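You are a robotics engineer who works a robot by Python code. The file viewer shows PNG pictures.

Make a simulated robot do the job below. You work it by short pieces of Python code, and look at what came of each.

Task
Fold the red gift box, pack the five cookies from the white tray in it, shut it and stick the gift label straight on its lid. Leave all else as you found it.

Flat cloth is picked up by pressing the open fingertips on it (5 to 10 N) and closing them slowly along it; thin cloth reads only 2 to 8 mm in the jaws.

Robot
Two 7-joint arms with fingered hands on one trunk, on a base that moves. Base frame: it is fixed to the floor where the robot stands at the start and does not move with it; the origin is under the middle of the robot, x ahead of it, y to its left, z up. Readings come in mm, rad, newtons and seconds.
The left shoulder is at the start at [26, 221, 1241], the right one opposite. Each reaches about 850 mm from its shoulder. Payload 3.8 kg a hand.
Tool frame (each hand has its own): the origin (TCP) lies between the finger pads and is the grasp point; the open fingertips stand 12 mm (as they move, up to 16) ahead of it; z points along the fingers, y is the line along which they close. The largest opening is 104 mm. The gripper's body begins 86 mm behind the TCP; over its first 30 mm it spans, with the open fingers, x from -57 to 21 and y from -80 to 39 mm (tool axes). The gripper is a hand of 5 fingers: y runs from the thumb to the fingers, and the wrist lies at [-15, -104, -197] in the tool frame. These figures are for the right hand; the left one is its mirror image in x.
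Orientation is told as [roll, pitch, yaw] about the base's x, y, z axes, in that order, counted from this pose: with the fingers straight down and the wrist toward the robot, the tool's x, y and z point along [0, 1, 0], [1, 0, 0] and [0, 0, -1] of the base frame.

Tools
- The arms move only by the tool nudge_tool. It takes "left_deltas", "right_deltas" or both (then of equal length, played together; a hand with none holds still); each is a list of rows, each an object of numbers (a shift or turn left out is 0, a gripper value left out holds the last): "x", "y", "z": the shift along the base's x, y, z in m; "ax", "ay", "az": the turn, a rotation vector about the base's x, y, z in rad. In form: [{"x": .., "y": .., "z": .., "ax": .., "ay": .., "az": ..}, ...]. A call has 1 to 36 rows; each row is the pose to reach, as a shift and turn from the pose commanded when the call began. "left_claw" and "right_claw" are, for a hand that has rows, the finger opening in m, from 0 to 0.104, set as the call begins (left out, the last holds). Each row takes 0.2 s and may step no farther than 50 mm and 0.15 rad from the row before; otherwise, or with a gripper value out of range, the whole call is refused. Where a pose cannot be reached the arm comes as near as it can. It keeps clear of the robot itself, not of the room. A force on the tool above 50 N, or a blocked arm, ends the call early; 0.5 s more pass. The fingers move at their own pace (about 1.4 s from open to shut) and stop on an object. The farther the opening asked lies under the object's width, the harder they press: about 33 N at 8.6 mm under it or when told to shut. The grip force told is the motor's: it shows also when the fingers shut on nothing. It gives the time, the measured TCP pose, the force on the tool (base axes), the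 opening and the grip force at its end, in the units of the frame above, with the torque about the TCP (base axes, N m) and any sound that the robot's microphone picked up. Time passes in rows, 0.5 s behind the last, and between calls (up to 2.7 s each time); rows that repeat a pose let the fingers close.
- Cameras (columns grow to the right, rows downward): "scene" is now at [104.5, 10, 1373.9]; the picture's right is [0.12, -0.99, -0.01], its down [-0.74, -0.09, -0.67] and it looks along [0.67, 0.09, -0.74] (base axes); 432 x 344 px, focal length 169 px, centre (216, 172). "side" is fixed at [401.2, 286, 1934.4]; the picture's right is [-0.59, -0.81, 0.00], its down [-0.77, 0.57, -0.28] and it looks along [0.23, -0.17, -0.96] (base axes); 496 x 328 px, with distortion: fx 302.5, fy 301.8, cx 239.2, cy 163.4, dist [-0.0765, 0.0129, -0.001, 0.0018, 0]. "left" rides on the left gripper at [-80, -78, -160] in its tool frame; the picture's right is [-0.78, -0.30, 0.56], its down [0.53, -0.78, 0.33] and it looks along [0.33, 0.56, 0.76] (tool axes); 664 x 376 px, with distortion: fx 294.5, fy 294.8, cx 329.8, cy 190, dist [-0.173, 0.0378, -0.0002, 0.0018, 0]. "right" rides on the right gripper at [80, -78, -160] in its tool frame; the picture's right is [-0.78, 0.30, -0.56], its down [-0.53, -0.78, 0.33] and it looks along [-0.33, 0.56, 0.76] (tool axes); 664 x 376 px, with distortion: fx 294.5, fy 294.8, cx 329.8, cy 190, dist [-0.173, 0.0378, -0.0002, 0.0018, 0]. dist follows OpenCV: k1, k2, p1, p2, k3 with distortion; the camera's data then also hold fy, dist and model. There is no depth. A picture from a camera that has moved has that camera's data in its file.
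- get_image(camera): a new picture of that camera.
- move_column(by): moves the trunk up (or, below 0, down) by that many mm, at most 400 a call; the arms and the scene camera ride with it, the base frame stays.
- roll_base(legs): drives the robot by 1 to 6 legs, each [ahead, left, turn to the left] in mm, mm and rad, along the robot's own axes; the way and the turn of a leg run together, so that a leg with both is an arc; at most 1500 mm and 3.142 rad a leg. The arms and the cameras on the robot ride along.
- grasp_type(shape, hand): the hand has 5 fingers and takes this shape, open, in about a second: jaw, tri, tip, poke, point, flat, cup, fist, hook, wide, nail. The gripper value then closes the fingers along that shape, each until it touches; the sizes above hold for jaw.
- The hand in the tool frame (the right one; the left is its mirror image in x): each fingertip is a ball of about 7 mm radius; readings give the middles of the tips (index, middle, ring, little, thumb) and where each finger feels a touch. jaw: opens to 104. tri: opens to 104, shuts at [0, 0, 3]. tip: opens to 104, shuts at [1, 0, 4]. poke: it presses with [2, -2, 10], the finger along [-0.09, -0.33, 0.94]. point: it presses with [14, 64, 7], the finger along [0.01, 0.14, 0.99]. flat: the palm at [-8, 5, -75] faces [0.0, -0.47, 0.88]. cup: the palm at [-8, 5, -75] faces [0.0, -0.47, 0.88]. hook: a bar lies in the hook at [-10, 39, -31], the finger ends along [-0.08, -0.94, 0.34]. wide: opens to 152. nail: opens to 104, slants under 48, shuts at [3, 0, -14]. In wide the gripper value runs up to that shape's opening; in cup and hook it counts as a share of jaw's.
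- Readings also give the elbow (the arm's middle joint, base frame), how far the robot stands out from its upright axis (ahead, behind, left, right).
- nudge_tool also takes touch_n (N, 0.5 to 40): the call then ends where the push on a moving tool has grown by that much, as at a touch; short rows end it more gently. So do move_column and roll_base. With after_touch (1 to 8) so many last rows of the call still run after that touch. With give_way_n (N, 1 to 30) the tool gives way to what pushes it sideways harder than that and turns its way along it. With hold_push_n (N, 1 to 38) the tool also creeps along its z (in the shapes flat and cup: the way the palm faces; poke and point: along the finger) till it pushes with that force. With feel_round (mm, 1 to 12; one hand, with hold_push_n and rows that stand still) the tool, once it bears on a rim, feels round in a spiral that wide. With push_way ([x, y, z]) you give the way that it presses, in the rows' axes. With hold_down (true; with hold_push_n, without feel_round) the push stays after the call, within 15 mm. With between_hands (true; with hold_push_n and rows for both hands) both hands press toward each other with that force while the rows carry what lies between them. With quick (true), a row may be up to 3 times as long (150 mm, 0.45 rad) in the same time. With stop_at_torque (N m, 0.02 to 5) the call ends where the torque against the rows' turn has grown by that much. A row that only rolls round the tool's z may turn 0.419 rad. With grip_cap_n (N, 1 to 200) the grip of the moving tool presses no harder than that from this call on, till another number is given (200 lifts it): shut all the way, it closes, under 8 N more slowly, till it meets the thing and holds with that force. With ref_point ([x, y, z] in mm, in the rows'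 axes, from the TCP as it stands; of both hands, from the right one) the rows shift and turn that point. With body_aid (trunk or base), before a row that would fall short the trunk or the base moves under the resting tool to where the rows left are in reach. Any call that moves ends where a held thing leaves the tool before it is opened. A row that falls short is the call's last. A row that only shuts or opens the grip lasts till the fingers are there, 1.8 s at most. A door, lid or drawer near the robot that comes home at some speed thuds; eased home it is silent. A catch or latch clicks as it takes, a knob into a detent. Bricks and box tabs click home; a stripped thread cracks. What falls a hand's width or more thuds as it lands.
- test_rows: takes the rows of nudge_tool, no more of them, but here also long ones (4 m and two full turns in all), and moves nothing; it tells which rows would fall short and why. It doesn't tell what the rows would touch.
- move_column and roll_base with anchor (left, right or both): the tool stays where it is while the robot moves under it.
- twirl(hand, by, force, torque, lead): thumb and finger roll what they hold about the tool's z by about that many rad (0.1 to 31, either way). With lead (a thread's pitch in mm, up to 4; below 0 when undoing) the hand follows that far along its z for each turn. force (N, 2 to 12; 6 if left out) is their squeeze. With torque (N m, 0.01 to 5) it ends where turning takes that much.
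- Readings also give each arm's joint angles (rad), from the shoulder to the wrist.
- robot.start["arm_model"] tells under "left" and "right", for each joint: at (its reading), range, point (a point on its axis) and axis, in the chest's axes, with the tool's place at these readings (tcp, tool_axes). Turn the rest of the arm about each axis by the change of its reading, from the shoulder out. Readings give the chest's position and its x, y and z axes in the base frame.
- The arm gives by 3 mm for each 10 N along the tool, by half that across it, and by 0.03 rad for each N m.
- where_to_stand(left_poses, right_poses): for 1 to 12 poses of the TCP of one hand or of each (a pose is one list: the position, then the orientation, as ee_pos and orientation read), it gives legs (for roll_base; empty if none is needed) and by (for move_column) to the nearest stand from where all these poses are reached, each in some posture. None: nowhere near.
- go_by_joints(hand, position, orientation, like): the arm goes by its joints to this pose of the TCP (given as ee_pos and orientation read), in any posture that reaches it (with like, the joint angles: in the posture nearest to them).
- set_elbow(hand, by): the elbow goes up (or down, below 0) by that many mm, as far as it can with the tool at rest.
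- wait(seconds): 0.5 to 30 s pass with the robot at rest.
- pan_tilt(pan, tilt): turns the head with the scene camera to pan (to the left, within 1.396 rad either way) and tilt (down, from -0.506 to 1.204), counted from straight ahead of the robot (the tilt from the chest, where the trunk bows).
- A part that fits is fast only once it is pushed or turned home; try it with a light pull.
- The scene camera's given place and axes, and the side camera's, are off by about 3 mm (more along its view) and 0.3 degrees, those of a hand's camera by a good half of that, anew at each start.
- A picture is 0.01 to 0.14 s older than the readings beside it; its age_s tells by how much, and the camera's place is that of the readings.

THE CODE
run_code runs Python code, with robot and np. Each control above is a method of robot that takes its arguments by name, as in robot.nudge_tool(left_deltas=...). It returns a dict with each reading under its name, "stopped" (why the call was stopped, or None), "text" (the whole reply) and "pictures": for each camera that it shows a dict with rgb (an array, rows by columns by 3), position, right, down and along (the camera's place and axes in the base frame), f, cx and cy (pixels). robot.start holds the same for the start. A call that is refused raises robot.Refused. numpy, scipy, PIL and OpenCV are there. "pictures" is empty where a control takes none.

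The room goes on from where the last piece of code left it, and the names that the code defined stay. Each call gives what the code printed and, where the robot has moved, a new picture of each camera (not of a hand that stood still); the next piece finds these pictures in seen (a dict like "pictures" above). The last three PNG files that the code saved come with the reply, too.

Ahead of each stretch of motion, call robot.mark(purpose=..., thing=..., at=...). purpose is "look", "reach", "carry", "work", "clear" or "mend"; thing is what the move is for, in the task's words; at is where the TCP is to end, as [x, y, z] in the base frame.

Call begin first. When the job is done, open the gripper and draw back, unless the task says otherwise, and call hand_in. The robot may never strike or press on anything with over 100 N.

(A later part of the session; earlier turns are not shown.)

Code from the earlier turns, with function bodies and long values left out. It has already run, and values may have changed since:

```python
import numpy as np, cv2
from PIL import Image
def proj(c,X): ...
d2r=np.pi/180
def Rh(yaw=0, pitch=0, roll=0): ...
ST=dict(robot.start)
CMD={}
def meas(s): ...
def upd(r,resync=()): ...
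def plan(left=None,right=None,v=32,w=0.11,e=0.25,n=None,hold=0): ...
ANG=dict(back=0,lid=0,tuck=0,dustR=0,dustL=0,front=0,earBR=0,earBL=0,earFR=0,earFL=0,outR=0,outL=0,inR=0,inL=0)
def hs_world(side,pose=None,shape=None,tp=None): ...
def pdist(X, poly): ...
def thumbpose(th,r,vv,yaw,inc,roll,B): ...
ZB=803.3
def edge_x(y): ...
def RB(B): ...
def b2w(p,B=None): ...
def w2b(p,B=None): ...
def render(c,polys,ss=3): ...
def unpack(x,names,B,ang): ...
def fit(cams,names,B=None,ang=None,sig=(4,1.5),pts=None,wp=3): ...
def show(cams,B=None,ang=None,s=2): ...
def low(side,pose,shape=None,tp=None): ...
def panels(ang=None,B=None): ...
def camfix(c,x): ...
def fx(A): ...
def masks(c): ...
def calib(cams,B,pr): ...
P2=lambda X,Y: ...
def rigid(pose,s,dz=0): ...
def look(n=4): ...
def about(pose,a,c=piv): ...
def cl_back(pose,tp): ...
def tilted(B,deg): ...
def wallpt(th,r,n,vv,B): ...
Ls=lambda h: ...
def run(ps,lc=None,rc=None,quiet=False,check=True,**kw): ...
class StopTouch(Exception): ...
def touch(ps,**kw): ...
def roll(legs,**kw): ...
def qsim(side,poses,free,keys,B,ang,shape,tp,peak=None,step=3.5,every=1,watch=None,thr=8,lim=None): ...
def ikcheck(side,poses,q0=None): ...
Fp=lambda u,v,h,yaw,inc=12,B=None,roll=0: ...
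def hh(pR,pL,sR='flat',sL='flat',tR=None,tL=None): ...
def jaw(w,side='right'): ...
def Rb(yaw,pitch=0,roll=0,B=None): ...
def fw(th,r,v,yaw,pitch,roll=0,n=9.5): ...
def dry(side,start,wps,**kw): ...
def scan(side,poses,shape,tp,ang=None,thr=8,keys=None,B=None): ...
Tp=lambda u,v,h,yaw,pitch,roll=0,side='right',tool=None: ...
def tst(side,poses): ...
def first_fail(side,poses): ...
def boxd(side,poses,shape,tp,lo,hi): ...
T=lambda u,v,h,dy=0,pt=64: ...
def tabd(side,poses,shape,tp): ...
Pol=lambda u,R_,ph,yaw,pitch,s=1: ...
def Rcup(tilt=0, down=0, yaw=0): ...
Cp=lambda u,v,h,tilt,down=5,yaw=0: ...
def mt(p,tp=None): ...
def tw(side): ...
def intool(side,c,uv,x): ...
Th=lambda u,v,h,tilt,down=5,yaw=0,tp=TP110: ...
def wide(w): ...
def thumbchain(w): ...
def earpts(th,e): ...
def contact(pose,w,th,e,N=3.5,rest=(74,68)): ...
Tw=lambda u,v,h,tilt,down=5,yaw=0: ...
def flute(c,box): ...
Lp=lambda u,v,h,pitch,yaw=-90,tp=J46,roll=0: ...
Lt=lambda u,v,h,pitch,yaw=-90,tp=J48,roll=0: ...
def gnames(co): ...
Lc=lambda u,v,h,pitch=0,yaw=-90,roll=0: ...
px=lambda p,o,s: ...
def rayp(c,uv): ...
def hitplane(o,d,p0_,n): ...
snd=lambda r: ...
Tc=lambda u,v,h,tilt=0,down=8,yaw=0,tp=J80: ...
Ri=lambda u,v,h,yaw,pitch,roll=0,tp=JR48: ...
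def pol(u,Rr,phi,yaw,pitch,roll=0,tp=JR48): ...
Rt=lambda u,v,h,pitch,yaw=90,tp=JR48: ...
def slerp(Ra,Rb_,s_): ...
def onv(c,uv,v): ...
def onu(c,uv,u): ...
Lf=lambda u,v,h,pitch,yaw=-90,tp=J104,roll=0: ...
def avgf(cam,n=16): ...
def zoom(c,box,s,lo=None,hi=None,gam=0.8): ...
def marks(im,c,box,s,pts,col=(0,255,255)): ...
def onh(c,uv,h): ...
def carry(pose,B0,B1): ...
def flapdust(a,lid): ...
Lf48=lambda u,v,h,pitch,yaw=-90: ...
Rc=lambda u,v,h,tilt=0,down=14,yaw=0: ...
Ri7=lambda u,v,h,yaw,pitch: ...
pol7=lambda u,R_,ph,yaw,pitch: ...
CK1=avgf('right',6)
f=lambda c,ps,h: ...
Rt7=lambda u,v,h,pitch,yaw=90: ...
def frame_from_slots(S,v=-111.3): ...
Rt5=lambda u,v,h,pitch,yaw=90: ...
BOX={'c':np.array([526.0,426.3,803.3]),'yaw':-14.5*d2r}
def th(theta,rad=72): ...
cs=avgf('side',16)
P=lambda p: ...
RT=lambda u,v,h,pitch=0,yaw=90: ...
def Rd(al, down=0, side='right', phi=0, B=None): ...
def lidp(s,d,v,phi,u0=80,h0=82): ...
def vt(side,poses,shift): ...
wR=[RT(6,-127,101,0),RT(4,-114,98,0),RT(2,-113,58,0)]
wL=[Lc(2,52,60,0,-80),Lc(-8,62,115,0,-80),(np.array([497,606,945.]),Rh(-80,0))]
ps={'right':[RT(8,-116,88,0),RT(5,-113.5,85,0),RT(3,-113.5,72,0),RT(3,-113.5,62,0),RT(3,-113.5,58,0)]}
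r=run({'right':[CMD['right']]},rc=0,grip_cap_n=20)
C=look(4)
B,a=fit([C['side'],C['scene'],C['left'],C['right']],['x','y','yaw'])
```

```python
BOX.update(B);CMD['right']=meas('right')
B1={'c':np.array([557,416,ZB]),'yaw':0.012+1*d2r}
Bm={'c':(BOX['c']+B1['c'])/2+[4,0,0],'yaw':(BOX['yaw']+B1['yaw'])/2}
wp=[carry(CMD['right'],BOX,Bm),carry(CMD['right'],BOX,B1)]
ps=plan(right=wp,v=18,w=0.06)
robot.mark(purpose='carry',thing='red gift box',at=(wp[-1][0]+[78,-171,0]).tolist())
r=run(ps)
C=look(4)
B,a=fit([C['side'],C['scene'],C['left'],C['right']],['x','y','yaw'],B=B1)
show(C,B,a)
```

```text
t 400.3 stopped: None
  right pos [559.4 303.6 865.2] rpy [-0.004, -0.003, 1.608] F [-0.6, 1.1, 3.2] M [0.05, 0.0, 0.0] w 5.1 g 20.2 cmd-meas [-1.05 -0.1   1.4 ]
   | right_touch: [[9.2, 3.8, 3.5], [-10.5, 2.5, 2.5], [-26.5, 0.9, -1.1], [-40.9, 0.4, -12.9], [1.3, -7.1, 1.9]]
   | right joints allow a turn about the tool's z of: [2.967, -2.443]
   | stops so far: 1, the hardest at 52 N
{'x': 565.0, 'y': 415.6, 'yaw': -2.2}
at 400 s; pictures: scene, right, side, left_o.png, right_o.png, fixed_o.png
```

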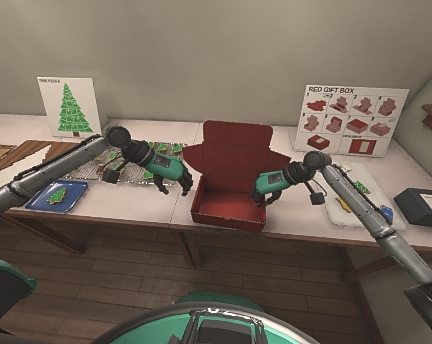

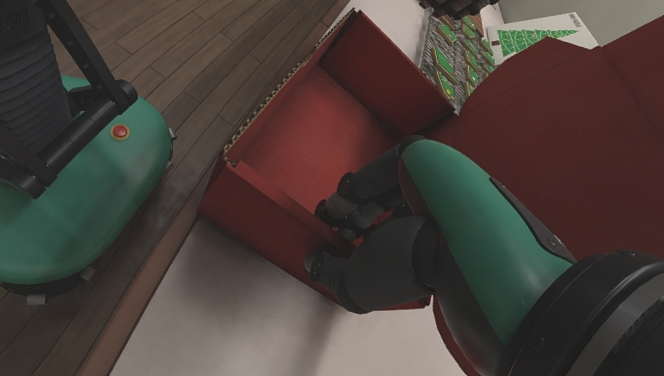

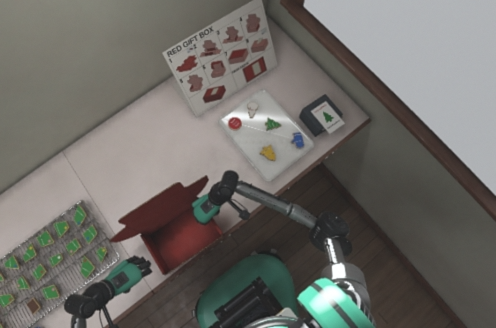

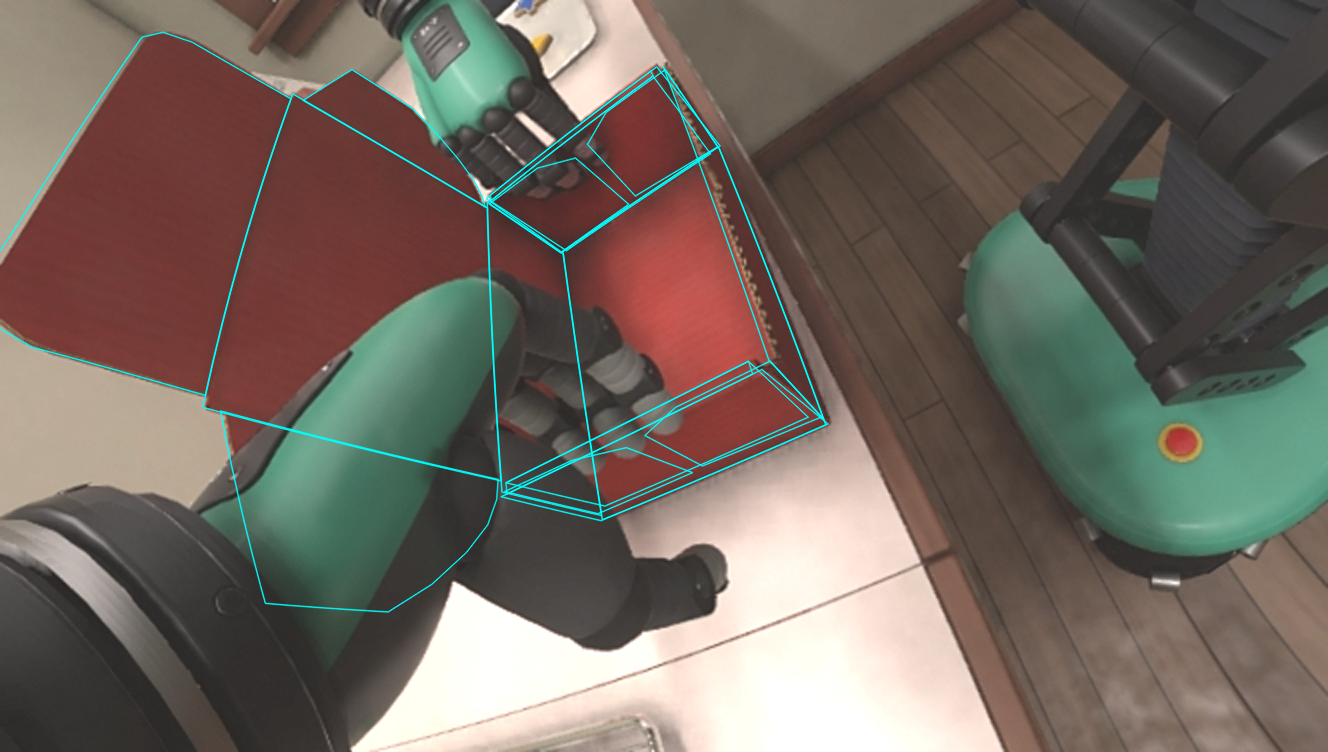

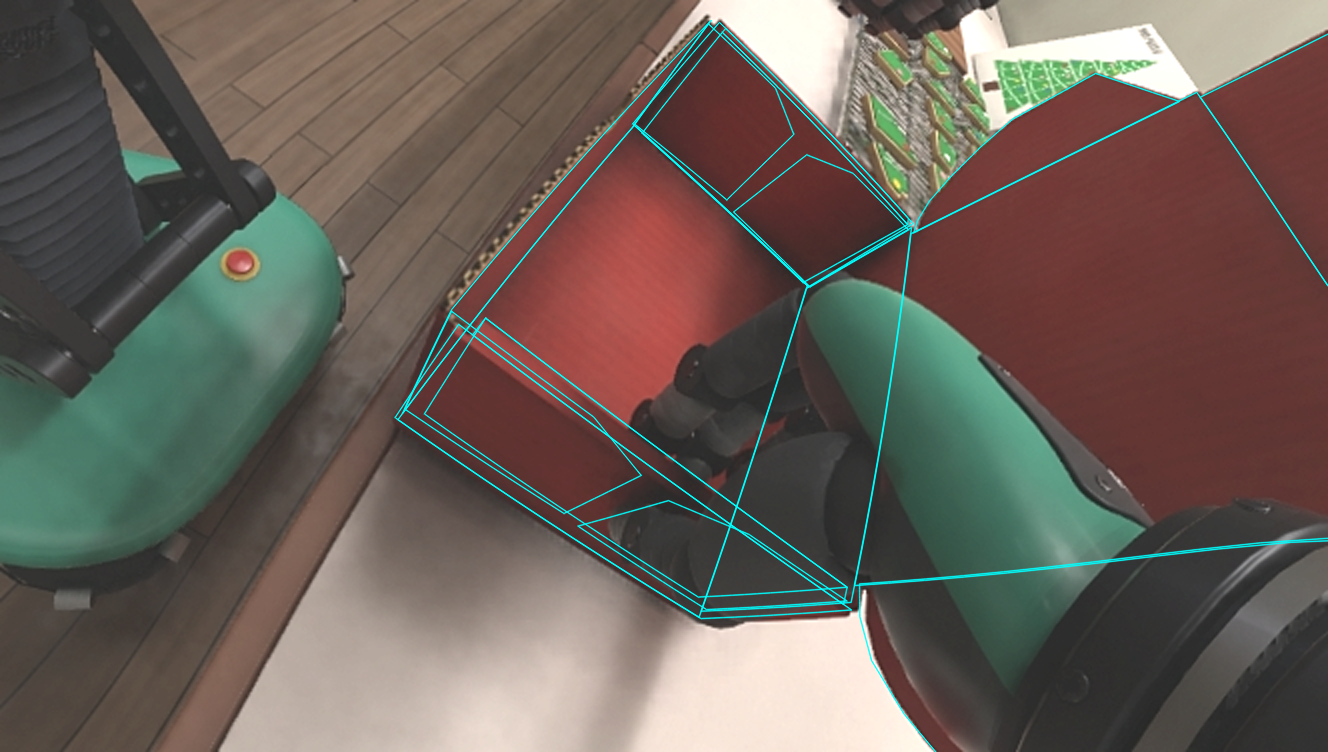

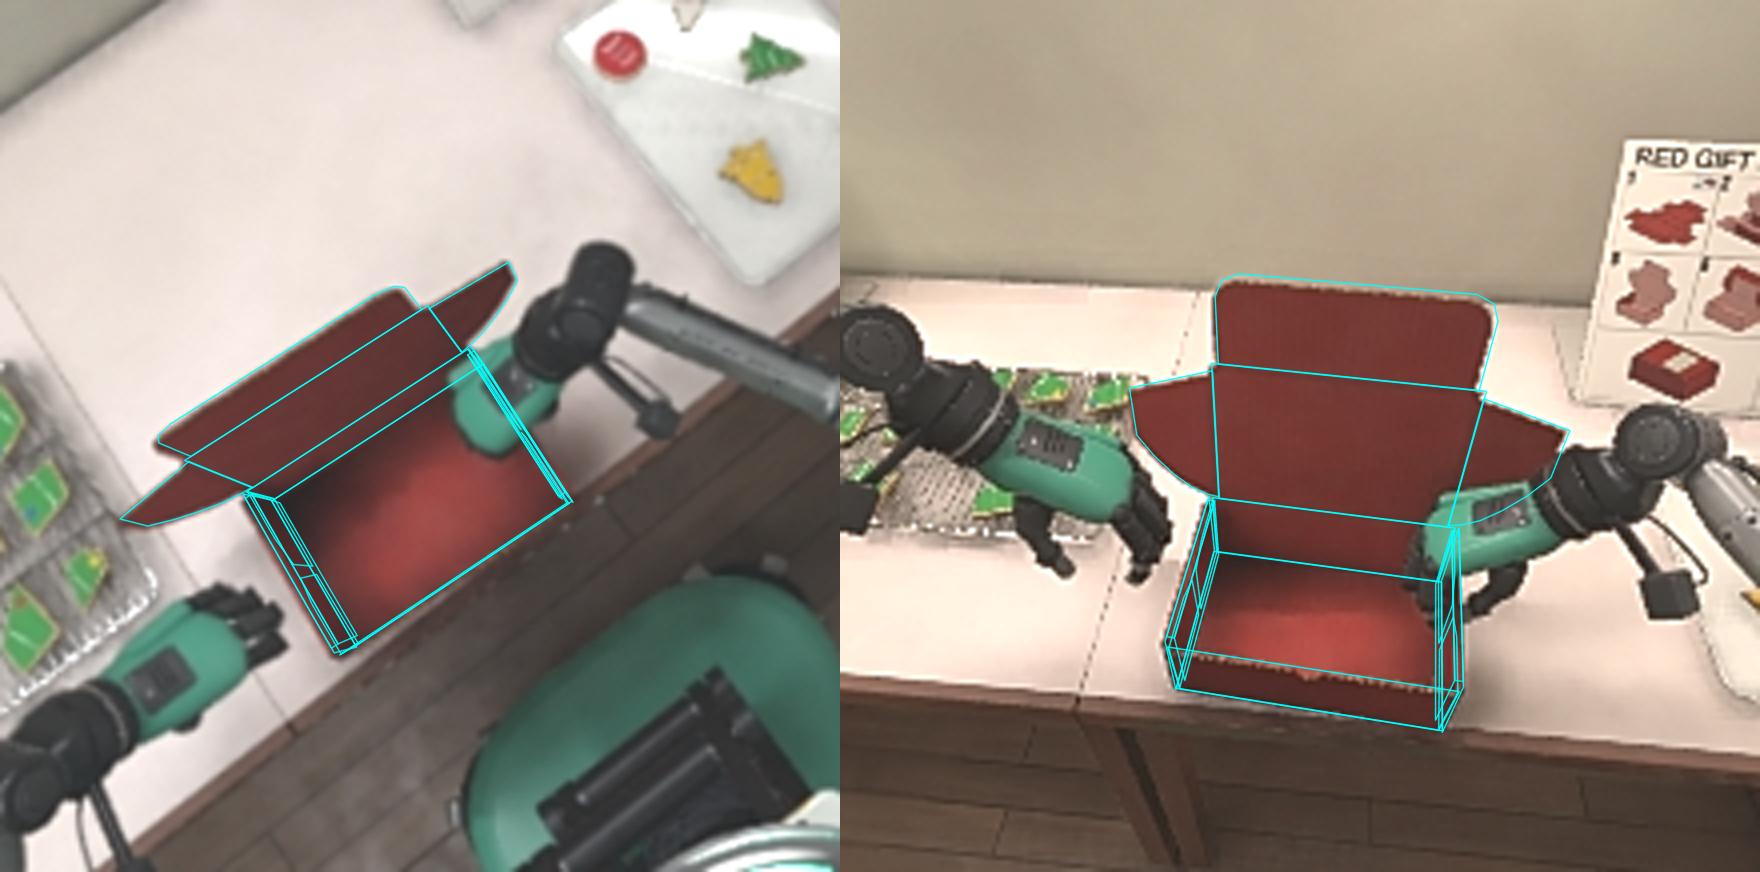

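```python
BOX.update(B)
robot.mark(purpose='carry',thing='red gift box',at=(meas('right')[0]+[76,-171,0]).tolist())
r=roll([[74,-172,0]])
C=look(6)
B,a=fit([C['side'],C['scene'],C['left'],C['right']],['x','y','yaw'],B={'c':BOX['c']+[76,-171,0],'yaw':BOX['yaw']})
show({k:C[k] for k in('side','scene')},B,a)
```

```text
t 402.5 stopped: None
  left pos [598.7 415.8 937.1] rpy [-0.004, 0.011, -1.475] F [1.7, 0.4, 0.1] M [0.0, 0.04, 0.06] w 41.6 g 0.2 cmd-meas [ 7.98 -5.31 -1.5 ]
  right pos [638.3 132.5 865.1] rpy [-0.005, -0.002, 1.603] F [0.6, 0.1, 2.9] M [-0.01, -0.06, -0.06] w 3.8 g 19.9 cmd-meas [ 2.41 -6.08  1.5 ]
   | right_touch: [[9.1, 3.8, 4.2], [-10.4, 2.2, 3.3], [-27.4, -0.1, -1.4], [-42.2, -2.5, -11.6], [0.9, -7.1, 3.2]]
   | stops so far: 1, the hardest at 52 N
base [204.9  236.2    0.01]
{'x': 653.4, 'y': 243.4, 'yaw': -6.3}
at 402 s; pictures: scene, right, left, side, fixed_o.png
```

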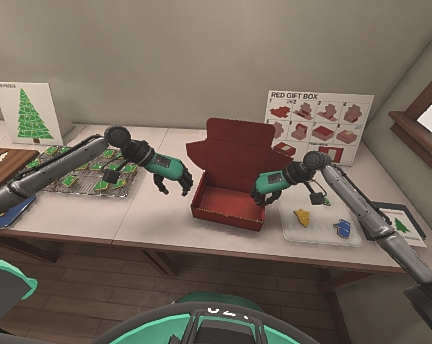

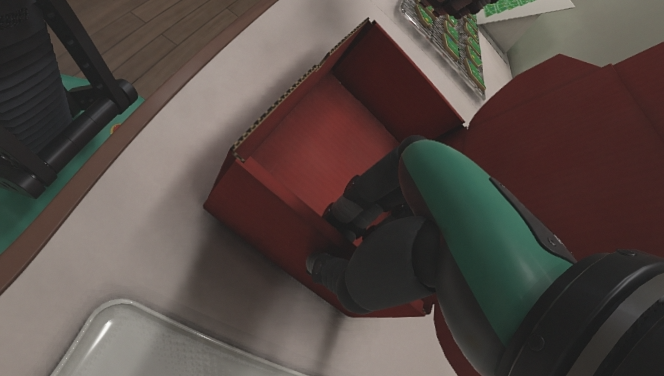

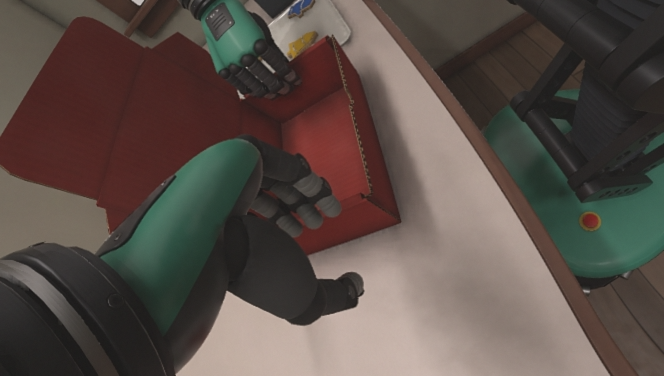

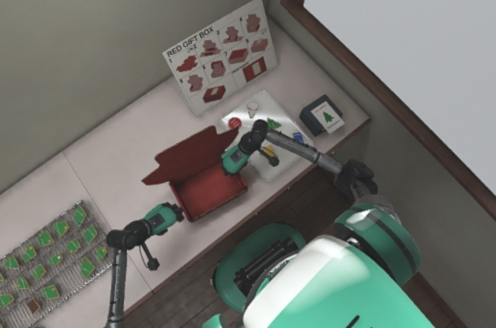

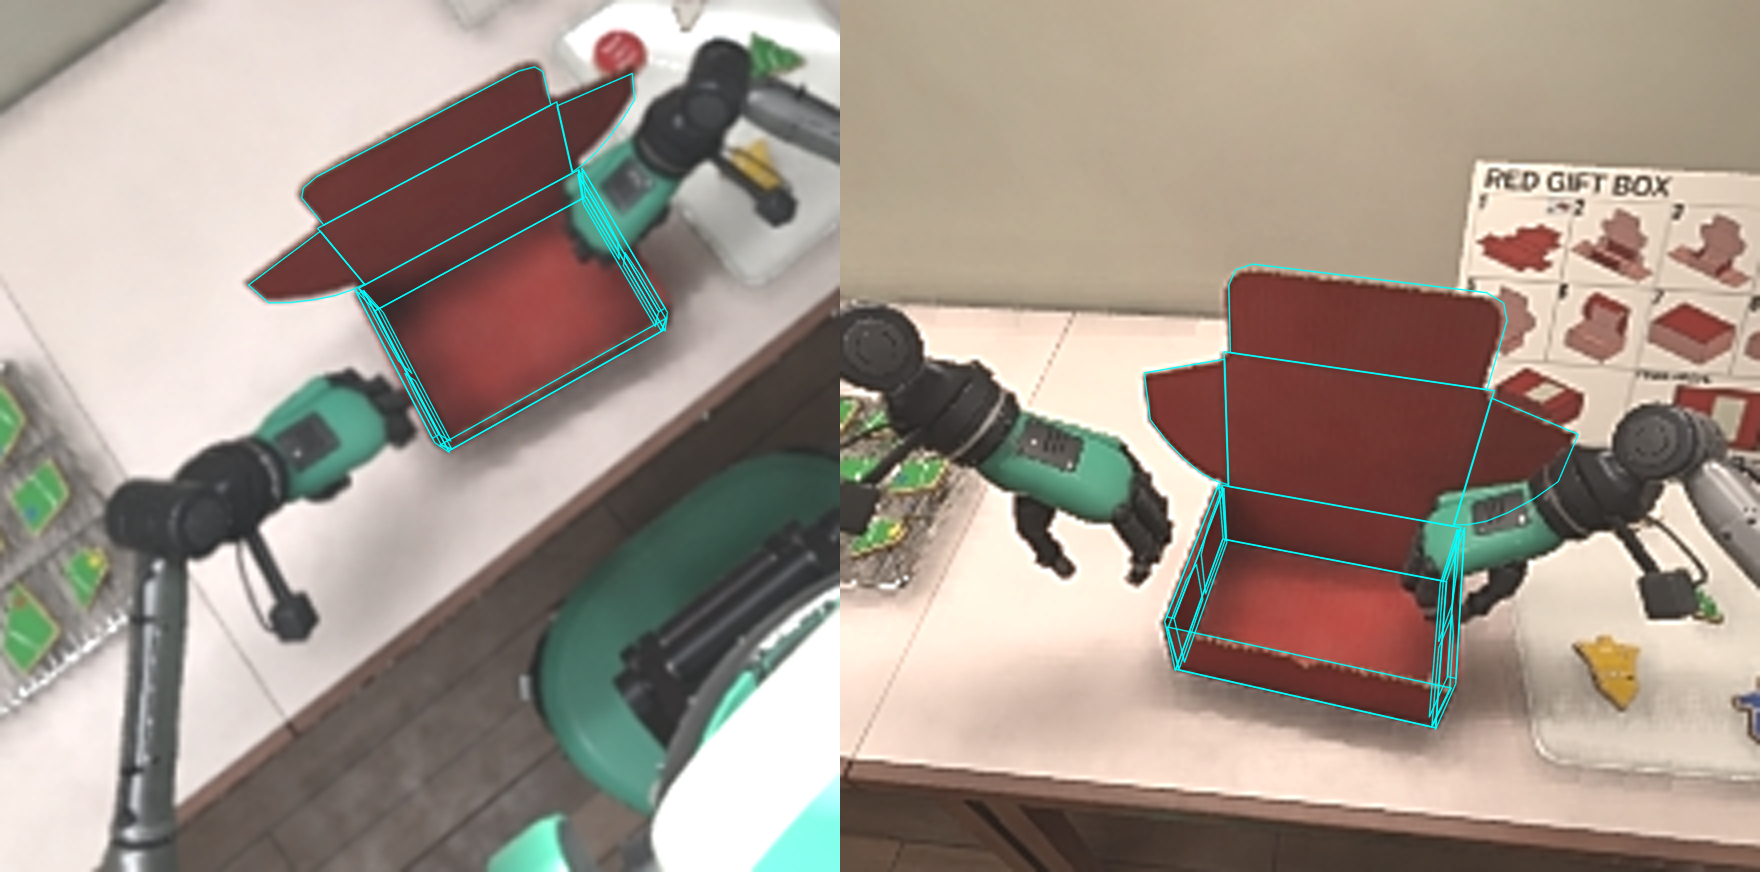

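```python
BOX.update(B)
def orth(c,x0,x1,y0,y1,z,s=3,lo=None,hi=None):
    X,Y=np.meshgrid(np.arange(x1,x0,-1/s),np.arange(y1,y0,-1/s),indexing='ij')
    uv=proj(c,np.stack([X.ravel(),Y.ravel(),np.full(X.size,z)],1)).astype(np.float32)
    im=cv2.remap(c.get('f32',c['rgb']).astype(np.float32),uv[:,0].reshape(X.shape),uv[:,1].reshape(X.shape),cv2.INTER_CUBIC)
    lo=np.percentile(im,0.5) if lo is None else lo;hi=np.percentile(im,99) if hi is None else hi
    im=np.ascontiguousarray((np.clip((im-lo)/(hi-lo),0,1)*255).astype(np.uint8))
    return im
def grid(im,x0,x1,y0,y1,s,step=50):
    im=im.copy()
    for x in range(int(np.ceil(x0/step))*step,int(x1),step):
        cv2.line(im,(0,int((x1-x)*s)),(im.shape[1],int((x1-x)*s)),(0,200,255),1);cv2.putText(im,str(x),(2,int((x1-x)*s)-2),0,0.45,(0,0,255),1)
    for y in range(int(np.ceil(y0/step))*step,int(y1),step):
        cv2.line(im,(int((y1-y)*s),0),(int((y1-y)*s),im.shape[0]),(0,200,255),1);cv2.putText(im,str(y),(int((y1-y)*s)+2,12),0,0.45,(0,0,255),1)
    return im
bx=(540,900,-220,80)
ims=[grid(orth(c,*bx,813,2.5),*bx,2.5) for c in (cs,CK1)]
Image.fromarray(np.concatenate(ims,1)).save('z1.png')
print(CK1['position'])
Image.fromarray(CK1['rgb']).resize((1328,752)).save('z2.png')
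```

```text
(c, z, xr, yr, s=2.0, grid=50, name=None)
[ 360.61  121.85 1118.81]
at 402 s; pictures: z1.png, z2.png
```

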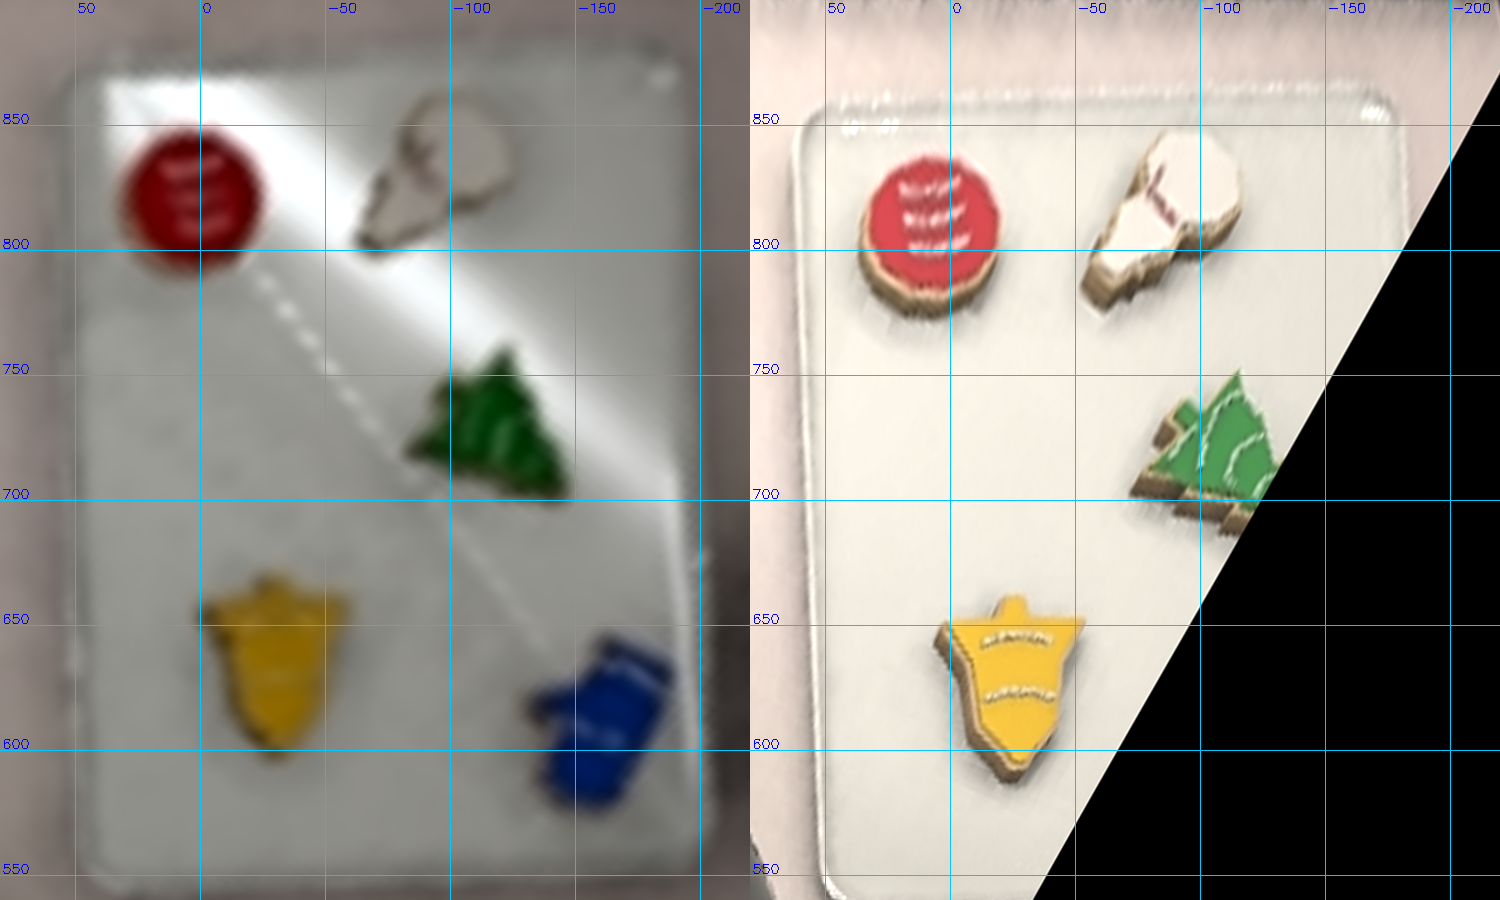

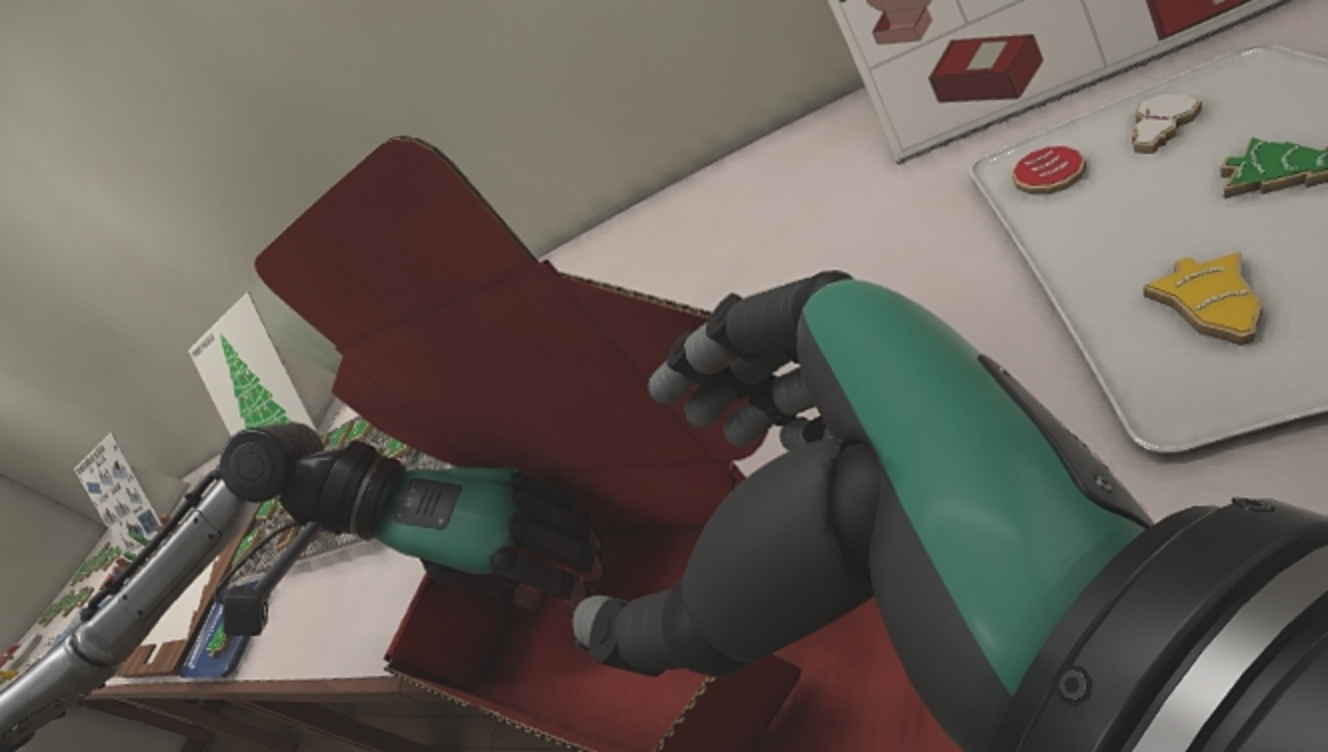

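```python
for s_ in('left','right'): CMD[s_]=meas(s_)
CMD['right']=(CMD['right'][0]+[0,0,-0.9],CMD['right'][1])
B1={'c':np.array([642,264,ZB]),'yaw':0.5*d2r}
wp=[carry(CMD['right'],BOX,B1)]
wp=[(wp[0][0]+[0,0,0.8],wp[0][1])]
robot.mark(purpose='carry',thing='red gift box',at=wp[-1][0].tolist())
r=run(plan(right=wp,v=10,w=0.04))
p0,Rr=CMD['right']
robot.mark(purpose='clear',thing='red gift box',at=(p0+[0,0,55]).tolist())
r=run({'right':[CMD['right']]},rc=36,quiet=True)
C=look(3)
B,a=fit([C['side'],C['scene'],C['left'],C['right']],['x','y','yaw'],B=B1)
print(np.round([w2b(meas('right')[0]+meas('right')[1]@np.array(t),B) for t in ST['right_fingertips']],1))
```

```text
t 403.6 stopped: None
  right pos [638.7 151.1 865.8] rpy [-0.002, 0.001, 1.72] F [1.1, 0.2, -0.6] M [0.01, -0.03, 0.0] w 2.9 g 19.9 cmd-meas [ 1.4   0.95 -0.8 ]
   | right_touch: [[6.5, 4.0, 4.3], [-9.9, 1.8, 2.5], [-26.5, 0.5, -0.7], [-41.8, -0.4, -12.3], [-0.8, -7.3, 3.2]]
   | right joints allow a turn about the tool's z of: [2.967, -2.269]
   | stops so far: 1, the hardest at 52 N
{'x': 636.8, 'y': 263.0, 'yaw': 2.5}
[[ -11.3  -88.2   59.1]
 [   4.7  -86.4   59.7]
 [  21.   -82.7   63.4]
 [  37.   -81.8   75. ]
 [  -0.9 -139.1   59.9]]
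at 405 s; pictures: scene, right, side
```

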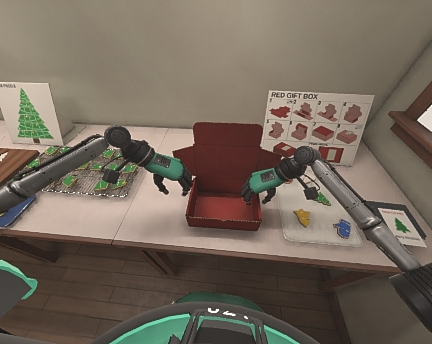

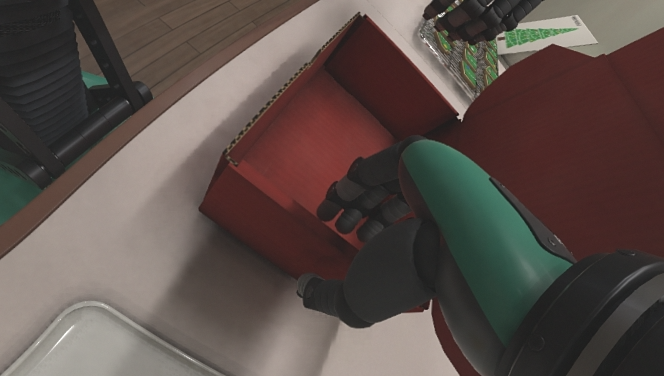

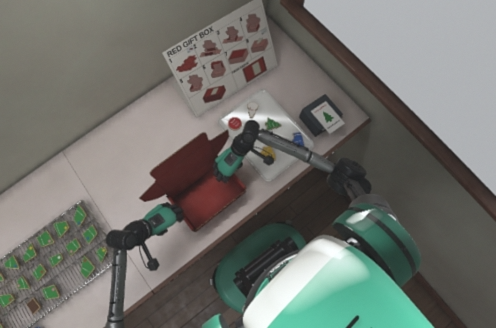

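```python
BOX.update(B);CMD['right']=meas('right')
p0,Rr=CMD['right']
wp=[(p0+[0,0,35],Rr),(p0+[-3,-12,62],Rh(96)),(np.array([630,50,922.]),Rh(92)),(np.array([626,-26,872.]),Rh(90))]
ps=plan(right=wp,v=30)
for p in ps['right'][:5]: print(mt(p,jaw(36))[[0,4]].round().tolist())
robot.mark(purpose='reach',thing='cookie (yellow bell)',at=[626,-26,815])
r=run(ps,rc=50)
r=upd(robot.grasp_type(shape='tri',hand='right'));print(r['right_fingertips'],r['right_grip_width'])
cr=avgf('right',8);cc=avgf('scene',12);cs2=avgf('side',12)
bx=(540,900,-220,80)
ims=[grid(orth(c,*bx,811,2.2),*bx,2.2) for c in (cr,cc,cs)]
Image.fromarray(np.concatenate(ims,1)).save('z1.png')
```

```text
[[-12.0, -88.0, 73.0], [-0.0, -138.0, 74.0]]
[[-12.0, -88.0, 94.0], [-0.0, -138.0, 94.0]]
[[-14.0, -99.0, 121.0], [-5.0, -150.0, 122.0]]
[[-17.0, -122.0, 121.0], [-9.0, -173.0, 122.0]]
[[-19.0, -154.0, 118.0], [-12.0, -205.0, 120.0]]
t 407.5 stopped: None
  right pos [626.6 -23.7 871.4] rpy [-0.001, -0.005, 1.573] F [-0.9, 0.6, 0.1] M [-0.01, 0.0, 0.0] w 48.6 g 0.0 cmd-meas [-0.6 -2.3  0.6]
   | right joints allow a turn about the tool's z of: [3.316, -2.094]
   | stops so far: 1, the hardest at 52 N
[[9.1, 56.8, 3.1], [-9.6, 58.0, 4.3], [-25.3, -7.4, -53.2], [-36.5, -9.4, -56.0], [-0.5, -59.5, 0.9]] 96.6
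at 412 s; pictures: scene, right, side, z1.png
```

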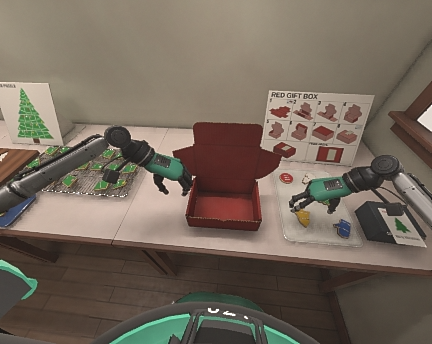

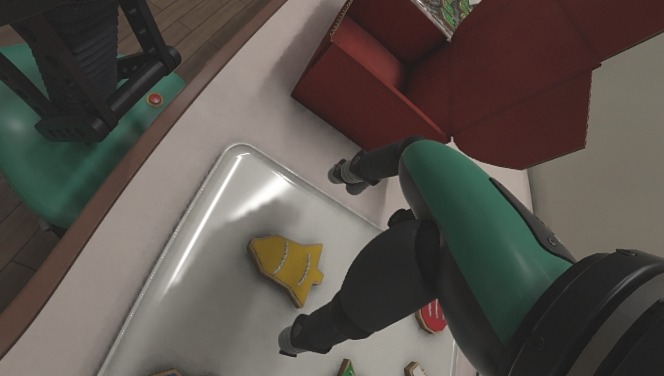

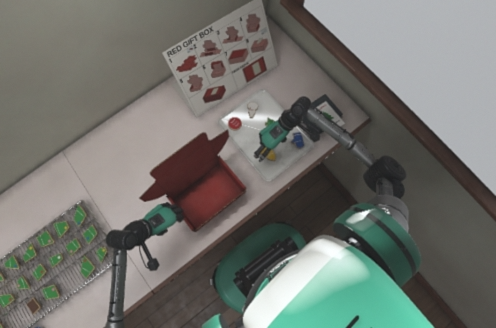

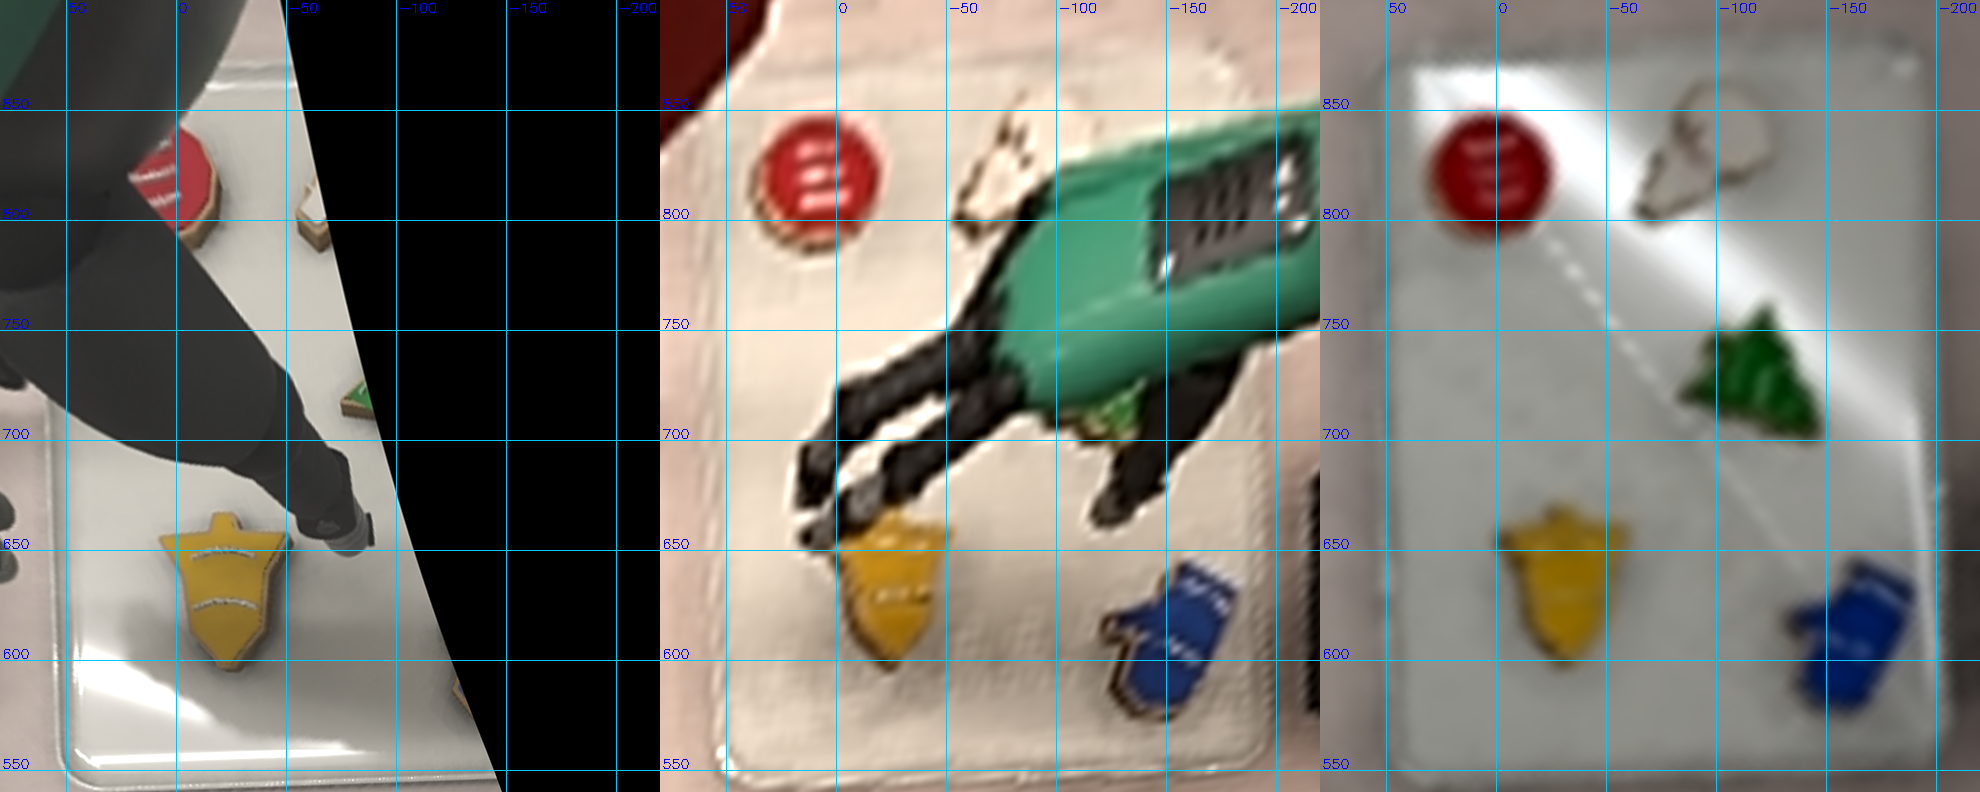

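```python
def walld(side,p,shape,tp):
    X,rr=hs_world(side,p,shape,tp);X=w2b(X)
    out={}
    for nm,lo,hi in [('R',(-80,-119,0),(80,-108,83)),('L',(-80,108,0),(80,119,83)),('F',(-84,-118,0),(-77,118,83)),('B',(76.5,-118,0),(80,118,83)),('lid',(80,-182,83),(86,182,311))]:
        d=np.linalg.norm(np.maximum(0,np.maximum(np.array(lo)-X,X-np.array(hi))),axis=1)-rr;out[nm]=round(float(d.min()))
    return out
def tri_(w):
    t=jaw(w).copy();t[0,0]=9;t[1,0]=-9.6;t[2]=[-25,-7,-53];t[3]=[-36.5,-9,-56];return t
for u,v,w_ in [(12,44,58),(12,-40,58),(-38,2,72)]:
    print(u,v,walld('right',(b2w([u,v,13]),Rb(90)),'jaw',tri_(w_)))
robot.mark(purpose='reach',thing='cookie (yellow bell)',at=[633,-22,815])
ps=plan(right=[(np.array([633,-22,845.]),Rh(91)),(np.array([633,-22,820.]),Rh(91))],v=14)
r=run(ps,rc=62,quiet=True)
r=run({'right':[CMD['right']]*3},hold_push_n=3)
print(r['right_fingertips'])
```

```text
12 44 {'R': 80, 'L': -3, 'F': 61, 'B': 3, 'lid': 4}
12 -40 {'R': 17, 'L': 81, 'F': 61, 'B': 3, 'lid': 4}
-38 2 {'R': 50, 'L': 36, 'F': 11, 'B': 51, 'lid': 54}
t 415.0 stopped: None
  right pos [634.7 -22.4 816.3] rpy [0.0, -0.005, 1.59] F [0.5, 0.2, -0.6] M [0.01, 0.01, 0.01] w 61.4 g 0.0 cmd-meas [0. 0. 0.]
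   | left_mean force: [-0.16, 0.14, -0.07]
   | right_mean force: [0.26, 0.12, -0.3]
   | right joints allow a turn about the tool's z of: [3.665, -2.094]
   | stops so far: 1, the hardest at 52 N
[[9.0, 38.3, 3.5], [-8.6, 37.8, 3.7], [-24.9, -8.2, -55.1], [-36.8, -7.6, -61.1], [-0.2, -39.3, 3.4]]
at 415 s; pictures: scene, right, side
```

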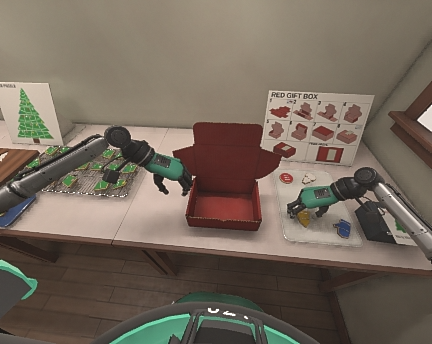

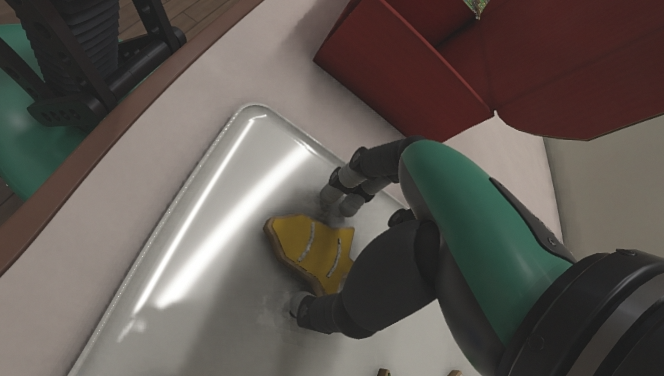

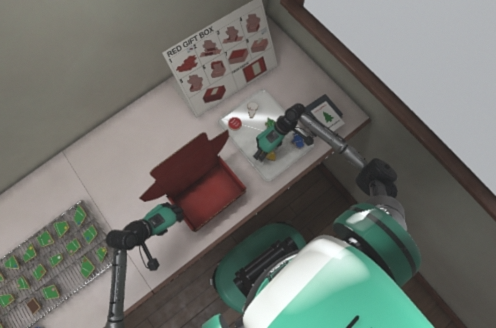

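```python
r=run({'right':[CMD['right']]*3},hold_push_n=3)
print(r.get('right_touch'))
r=run({'right':[CMD['right']]},rc=0,grip_cap_n=7,hold_push_n=2)
print(r['right_fingertips'])
```

```text
t 415.9 stopped: None
  right pos [633.5 -21.2 815.1] rpy [-0.001, -0.008, 1.59] F [0.0, -0.7, 4.4] M [0.01, 0.01, 0.02] w 61.2 g 0.1 cmd-meas [0. 0. 0.]
   | left_mean force: [0.2, 0.15, 0.01]
   | right_mean force: [-0.34, -0.32, 1.72]
   | right_touch: [[12.7, 41.0, 11.5], [-12.5, 37.2, 12.3], -, -, [3.9, -42.6, 11.0]]
   | right joints allow a turn about the tool's z of: [3.665, -2.094]
   | stops so far: 1, the hardest at 52 N
[[12.7, 41.0, 11.5], [-12.5, 37.2, 12.3], None, None, [3.9, -42.6, 11.0]]
t 416.7 stopped: None
  right pos [633.9 -21.5 815.2] rpy [-0.001, -0.003, 1.592] F [-1.2, -0.9, 3.1] M [-0.13, -0.03, 0.04] w 49.3 g 0.0 cmd-meas [0. 0. 0.]
   | right_touch: [-, [-13.7, 27.4, 10.0], -, -, [4.9, -38.9, 11.8]]
   | right joints allow a turn about the tool's z of: [3.665, -2.094]
   | stops so far: 1, the hardest at 52 N
[[8.8, 29.8, 4.3], [-9.9, 29.2, 3.8], [-24.9, -8.2, -55.1], [-36.8, -7.6, -61.1], [-0.5, -33.7, 3.2]]
at 417 s; pictures: scene, right, side
```

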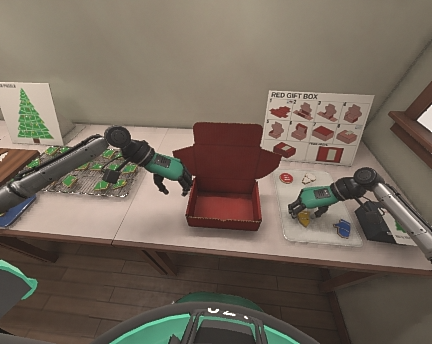

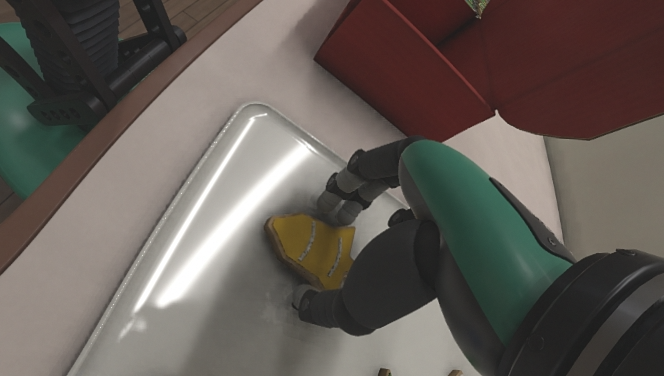

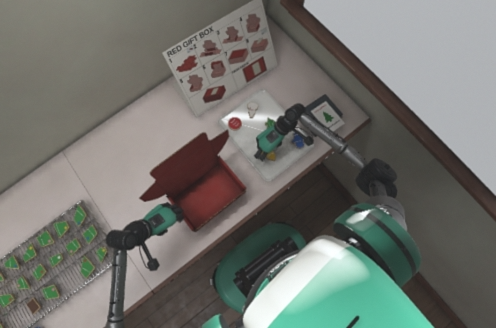

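```python
p0,Rr=CMD['right'];p0=p0-[0,0,0.8];CMD['right']=(p0,Rr)
robot.mark(purpose='carry',thing='cookie (yellow bell)',at=b2w([8,34,13]).tolist())
r=run({'right':[(p0+[0,0,d],Rr) for d in (0.8,6,14,26,42)]})
print(r['right_fingertips'],r.get('right_touch'))
cr=avgf('right',4)
Image.fromarray(zoom(cr,(220,150,420,350),5,lo=10,hi=170)).save('z1.png')
```

```text
t 418.2 stopped: None
  right pos [635.  -22.6 855.9] rpy [-0.001, -0.006, 1.591] F [0.1, 0.2, -0.3] M [-0.02, 0.01, 0.0] w 18.4 g 0.2 cmd-meas [-1.1  1.1  0.5]
   | right joints allow a turn about the tool's z of: [3.491, -2.094]
   | stops so far: 1, the hardest at 52 N
[[8.7, 15.4, 3.5], [-9.3, 15.2, 4.2], [-24.9, -8.2, -55.1], [-36.2, -8.0, -61.9], [0.5, -19.2, 2.8]] None
at 419 s; pictures: scene, right, side, z1.png
```

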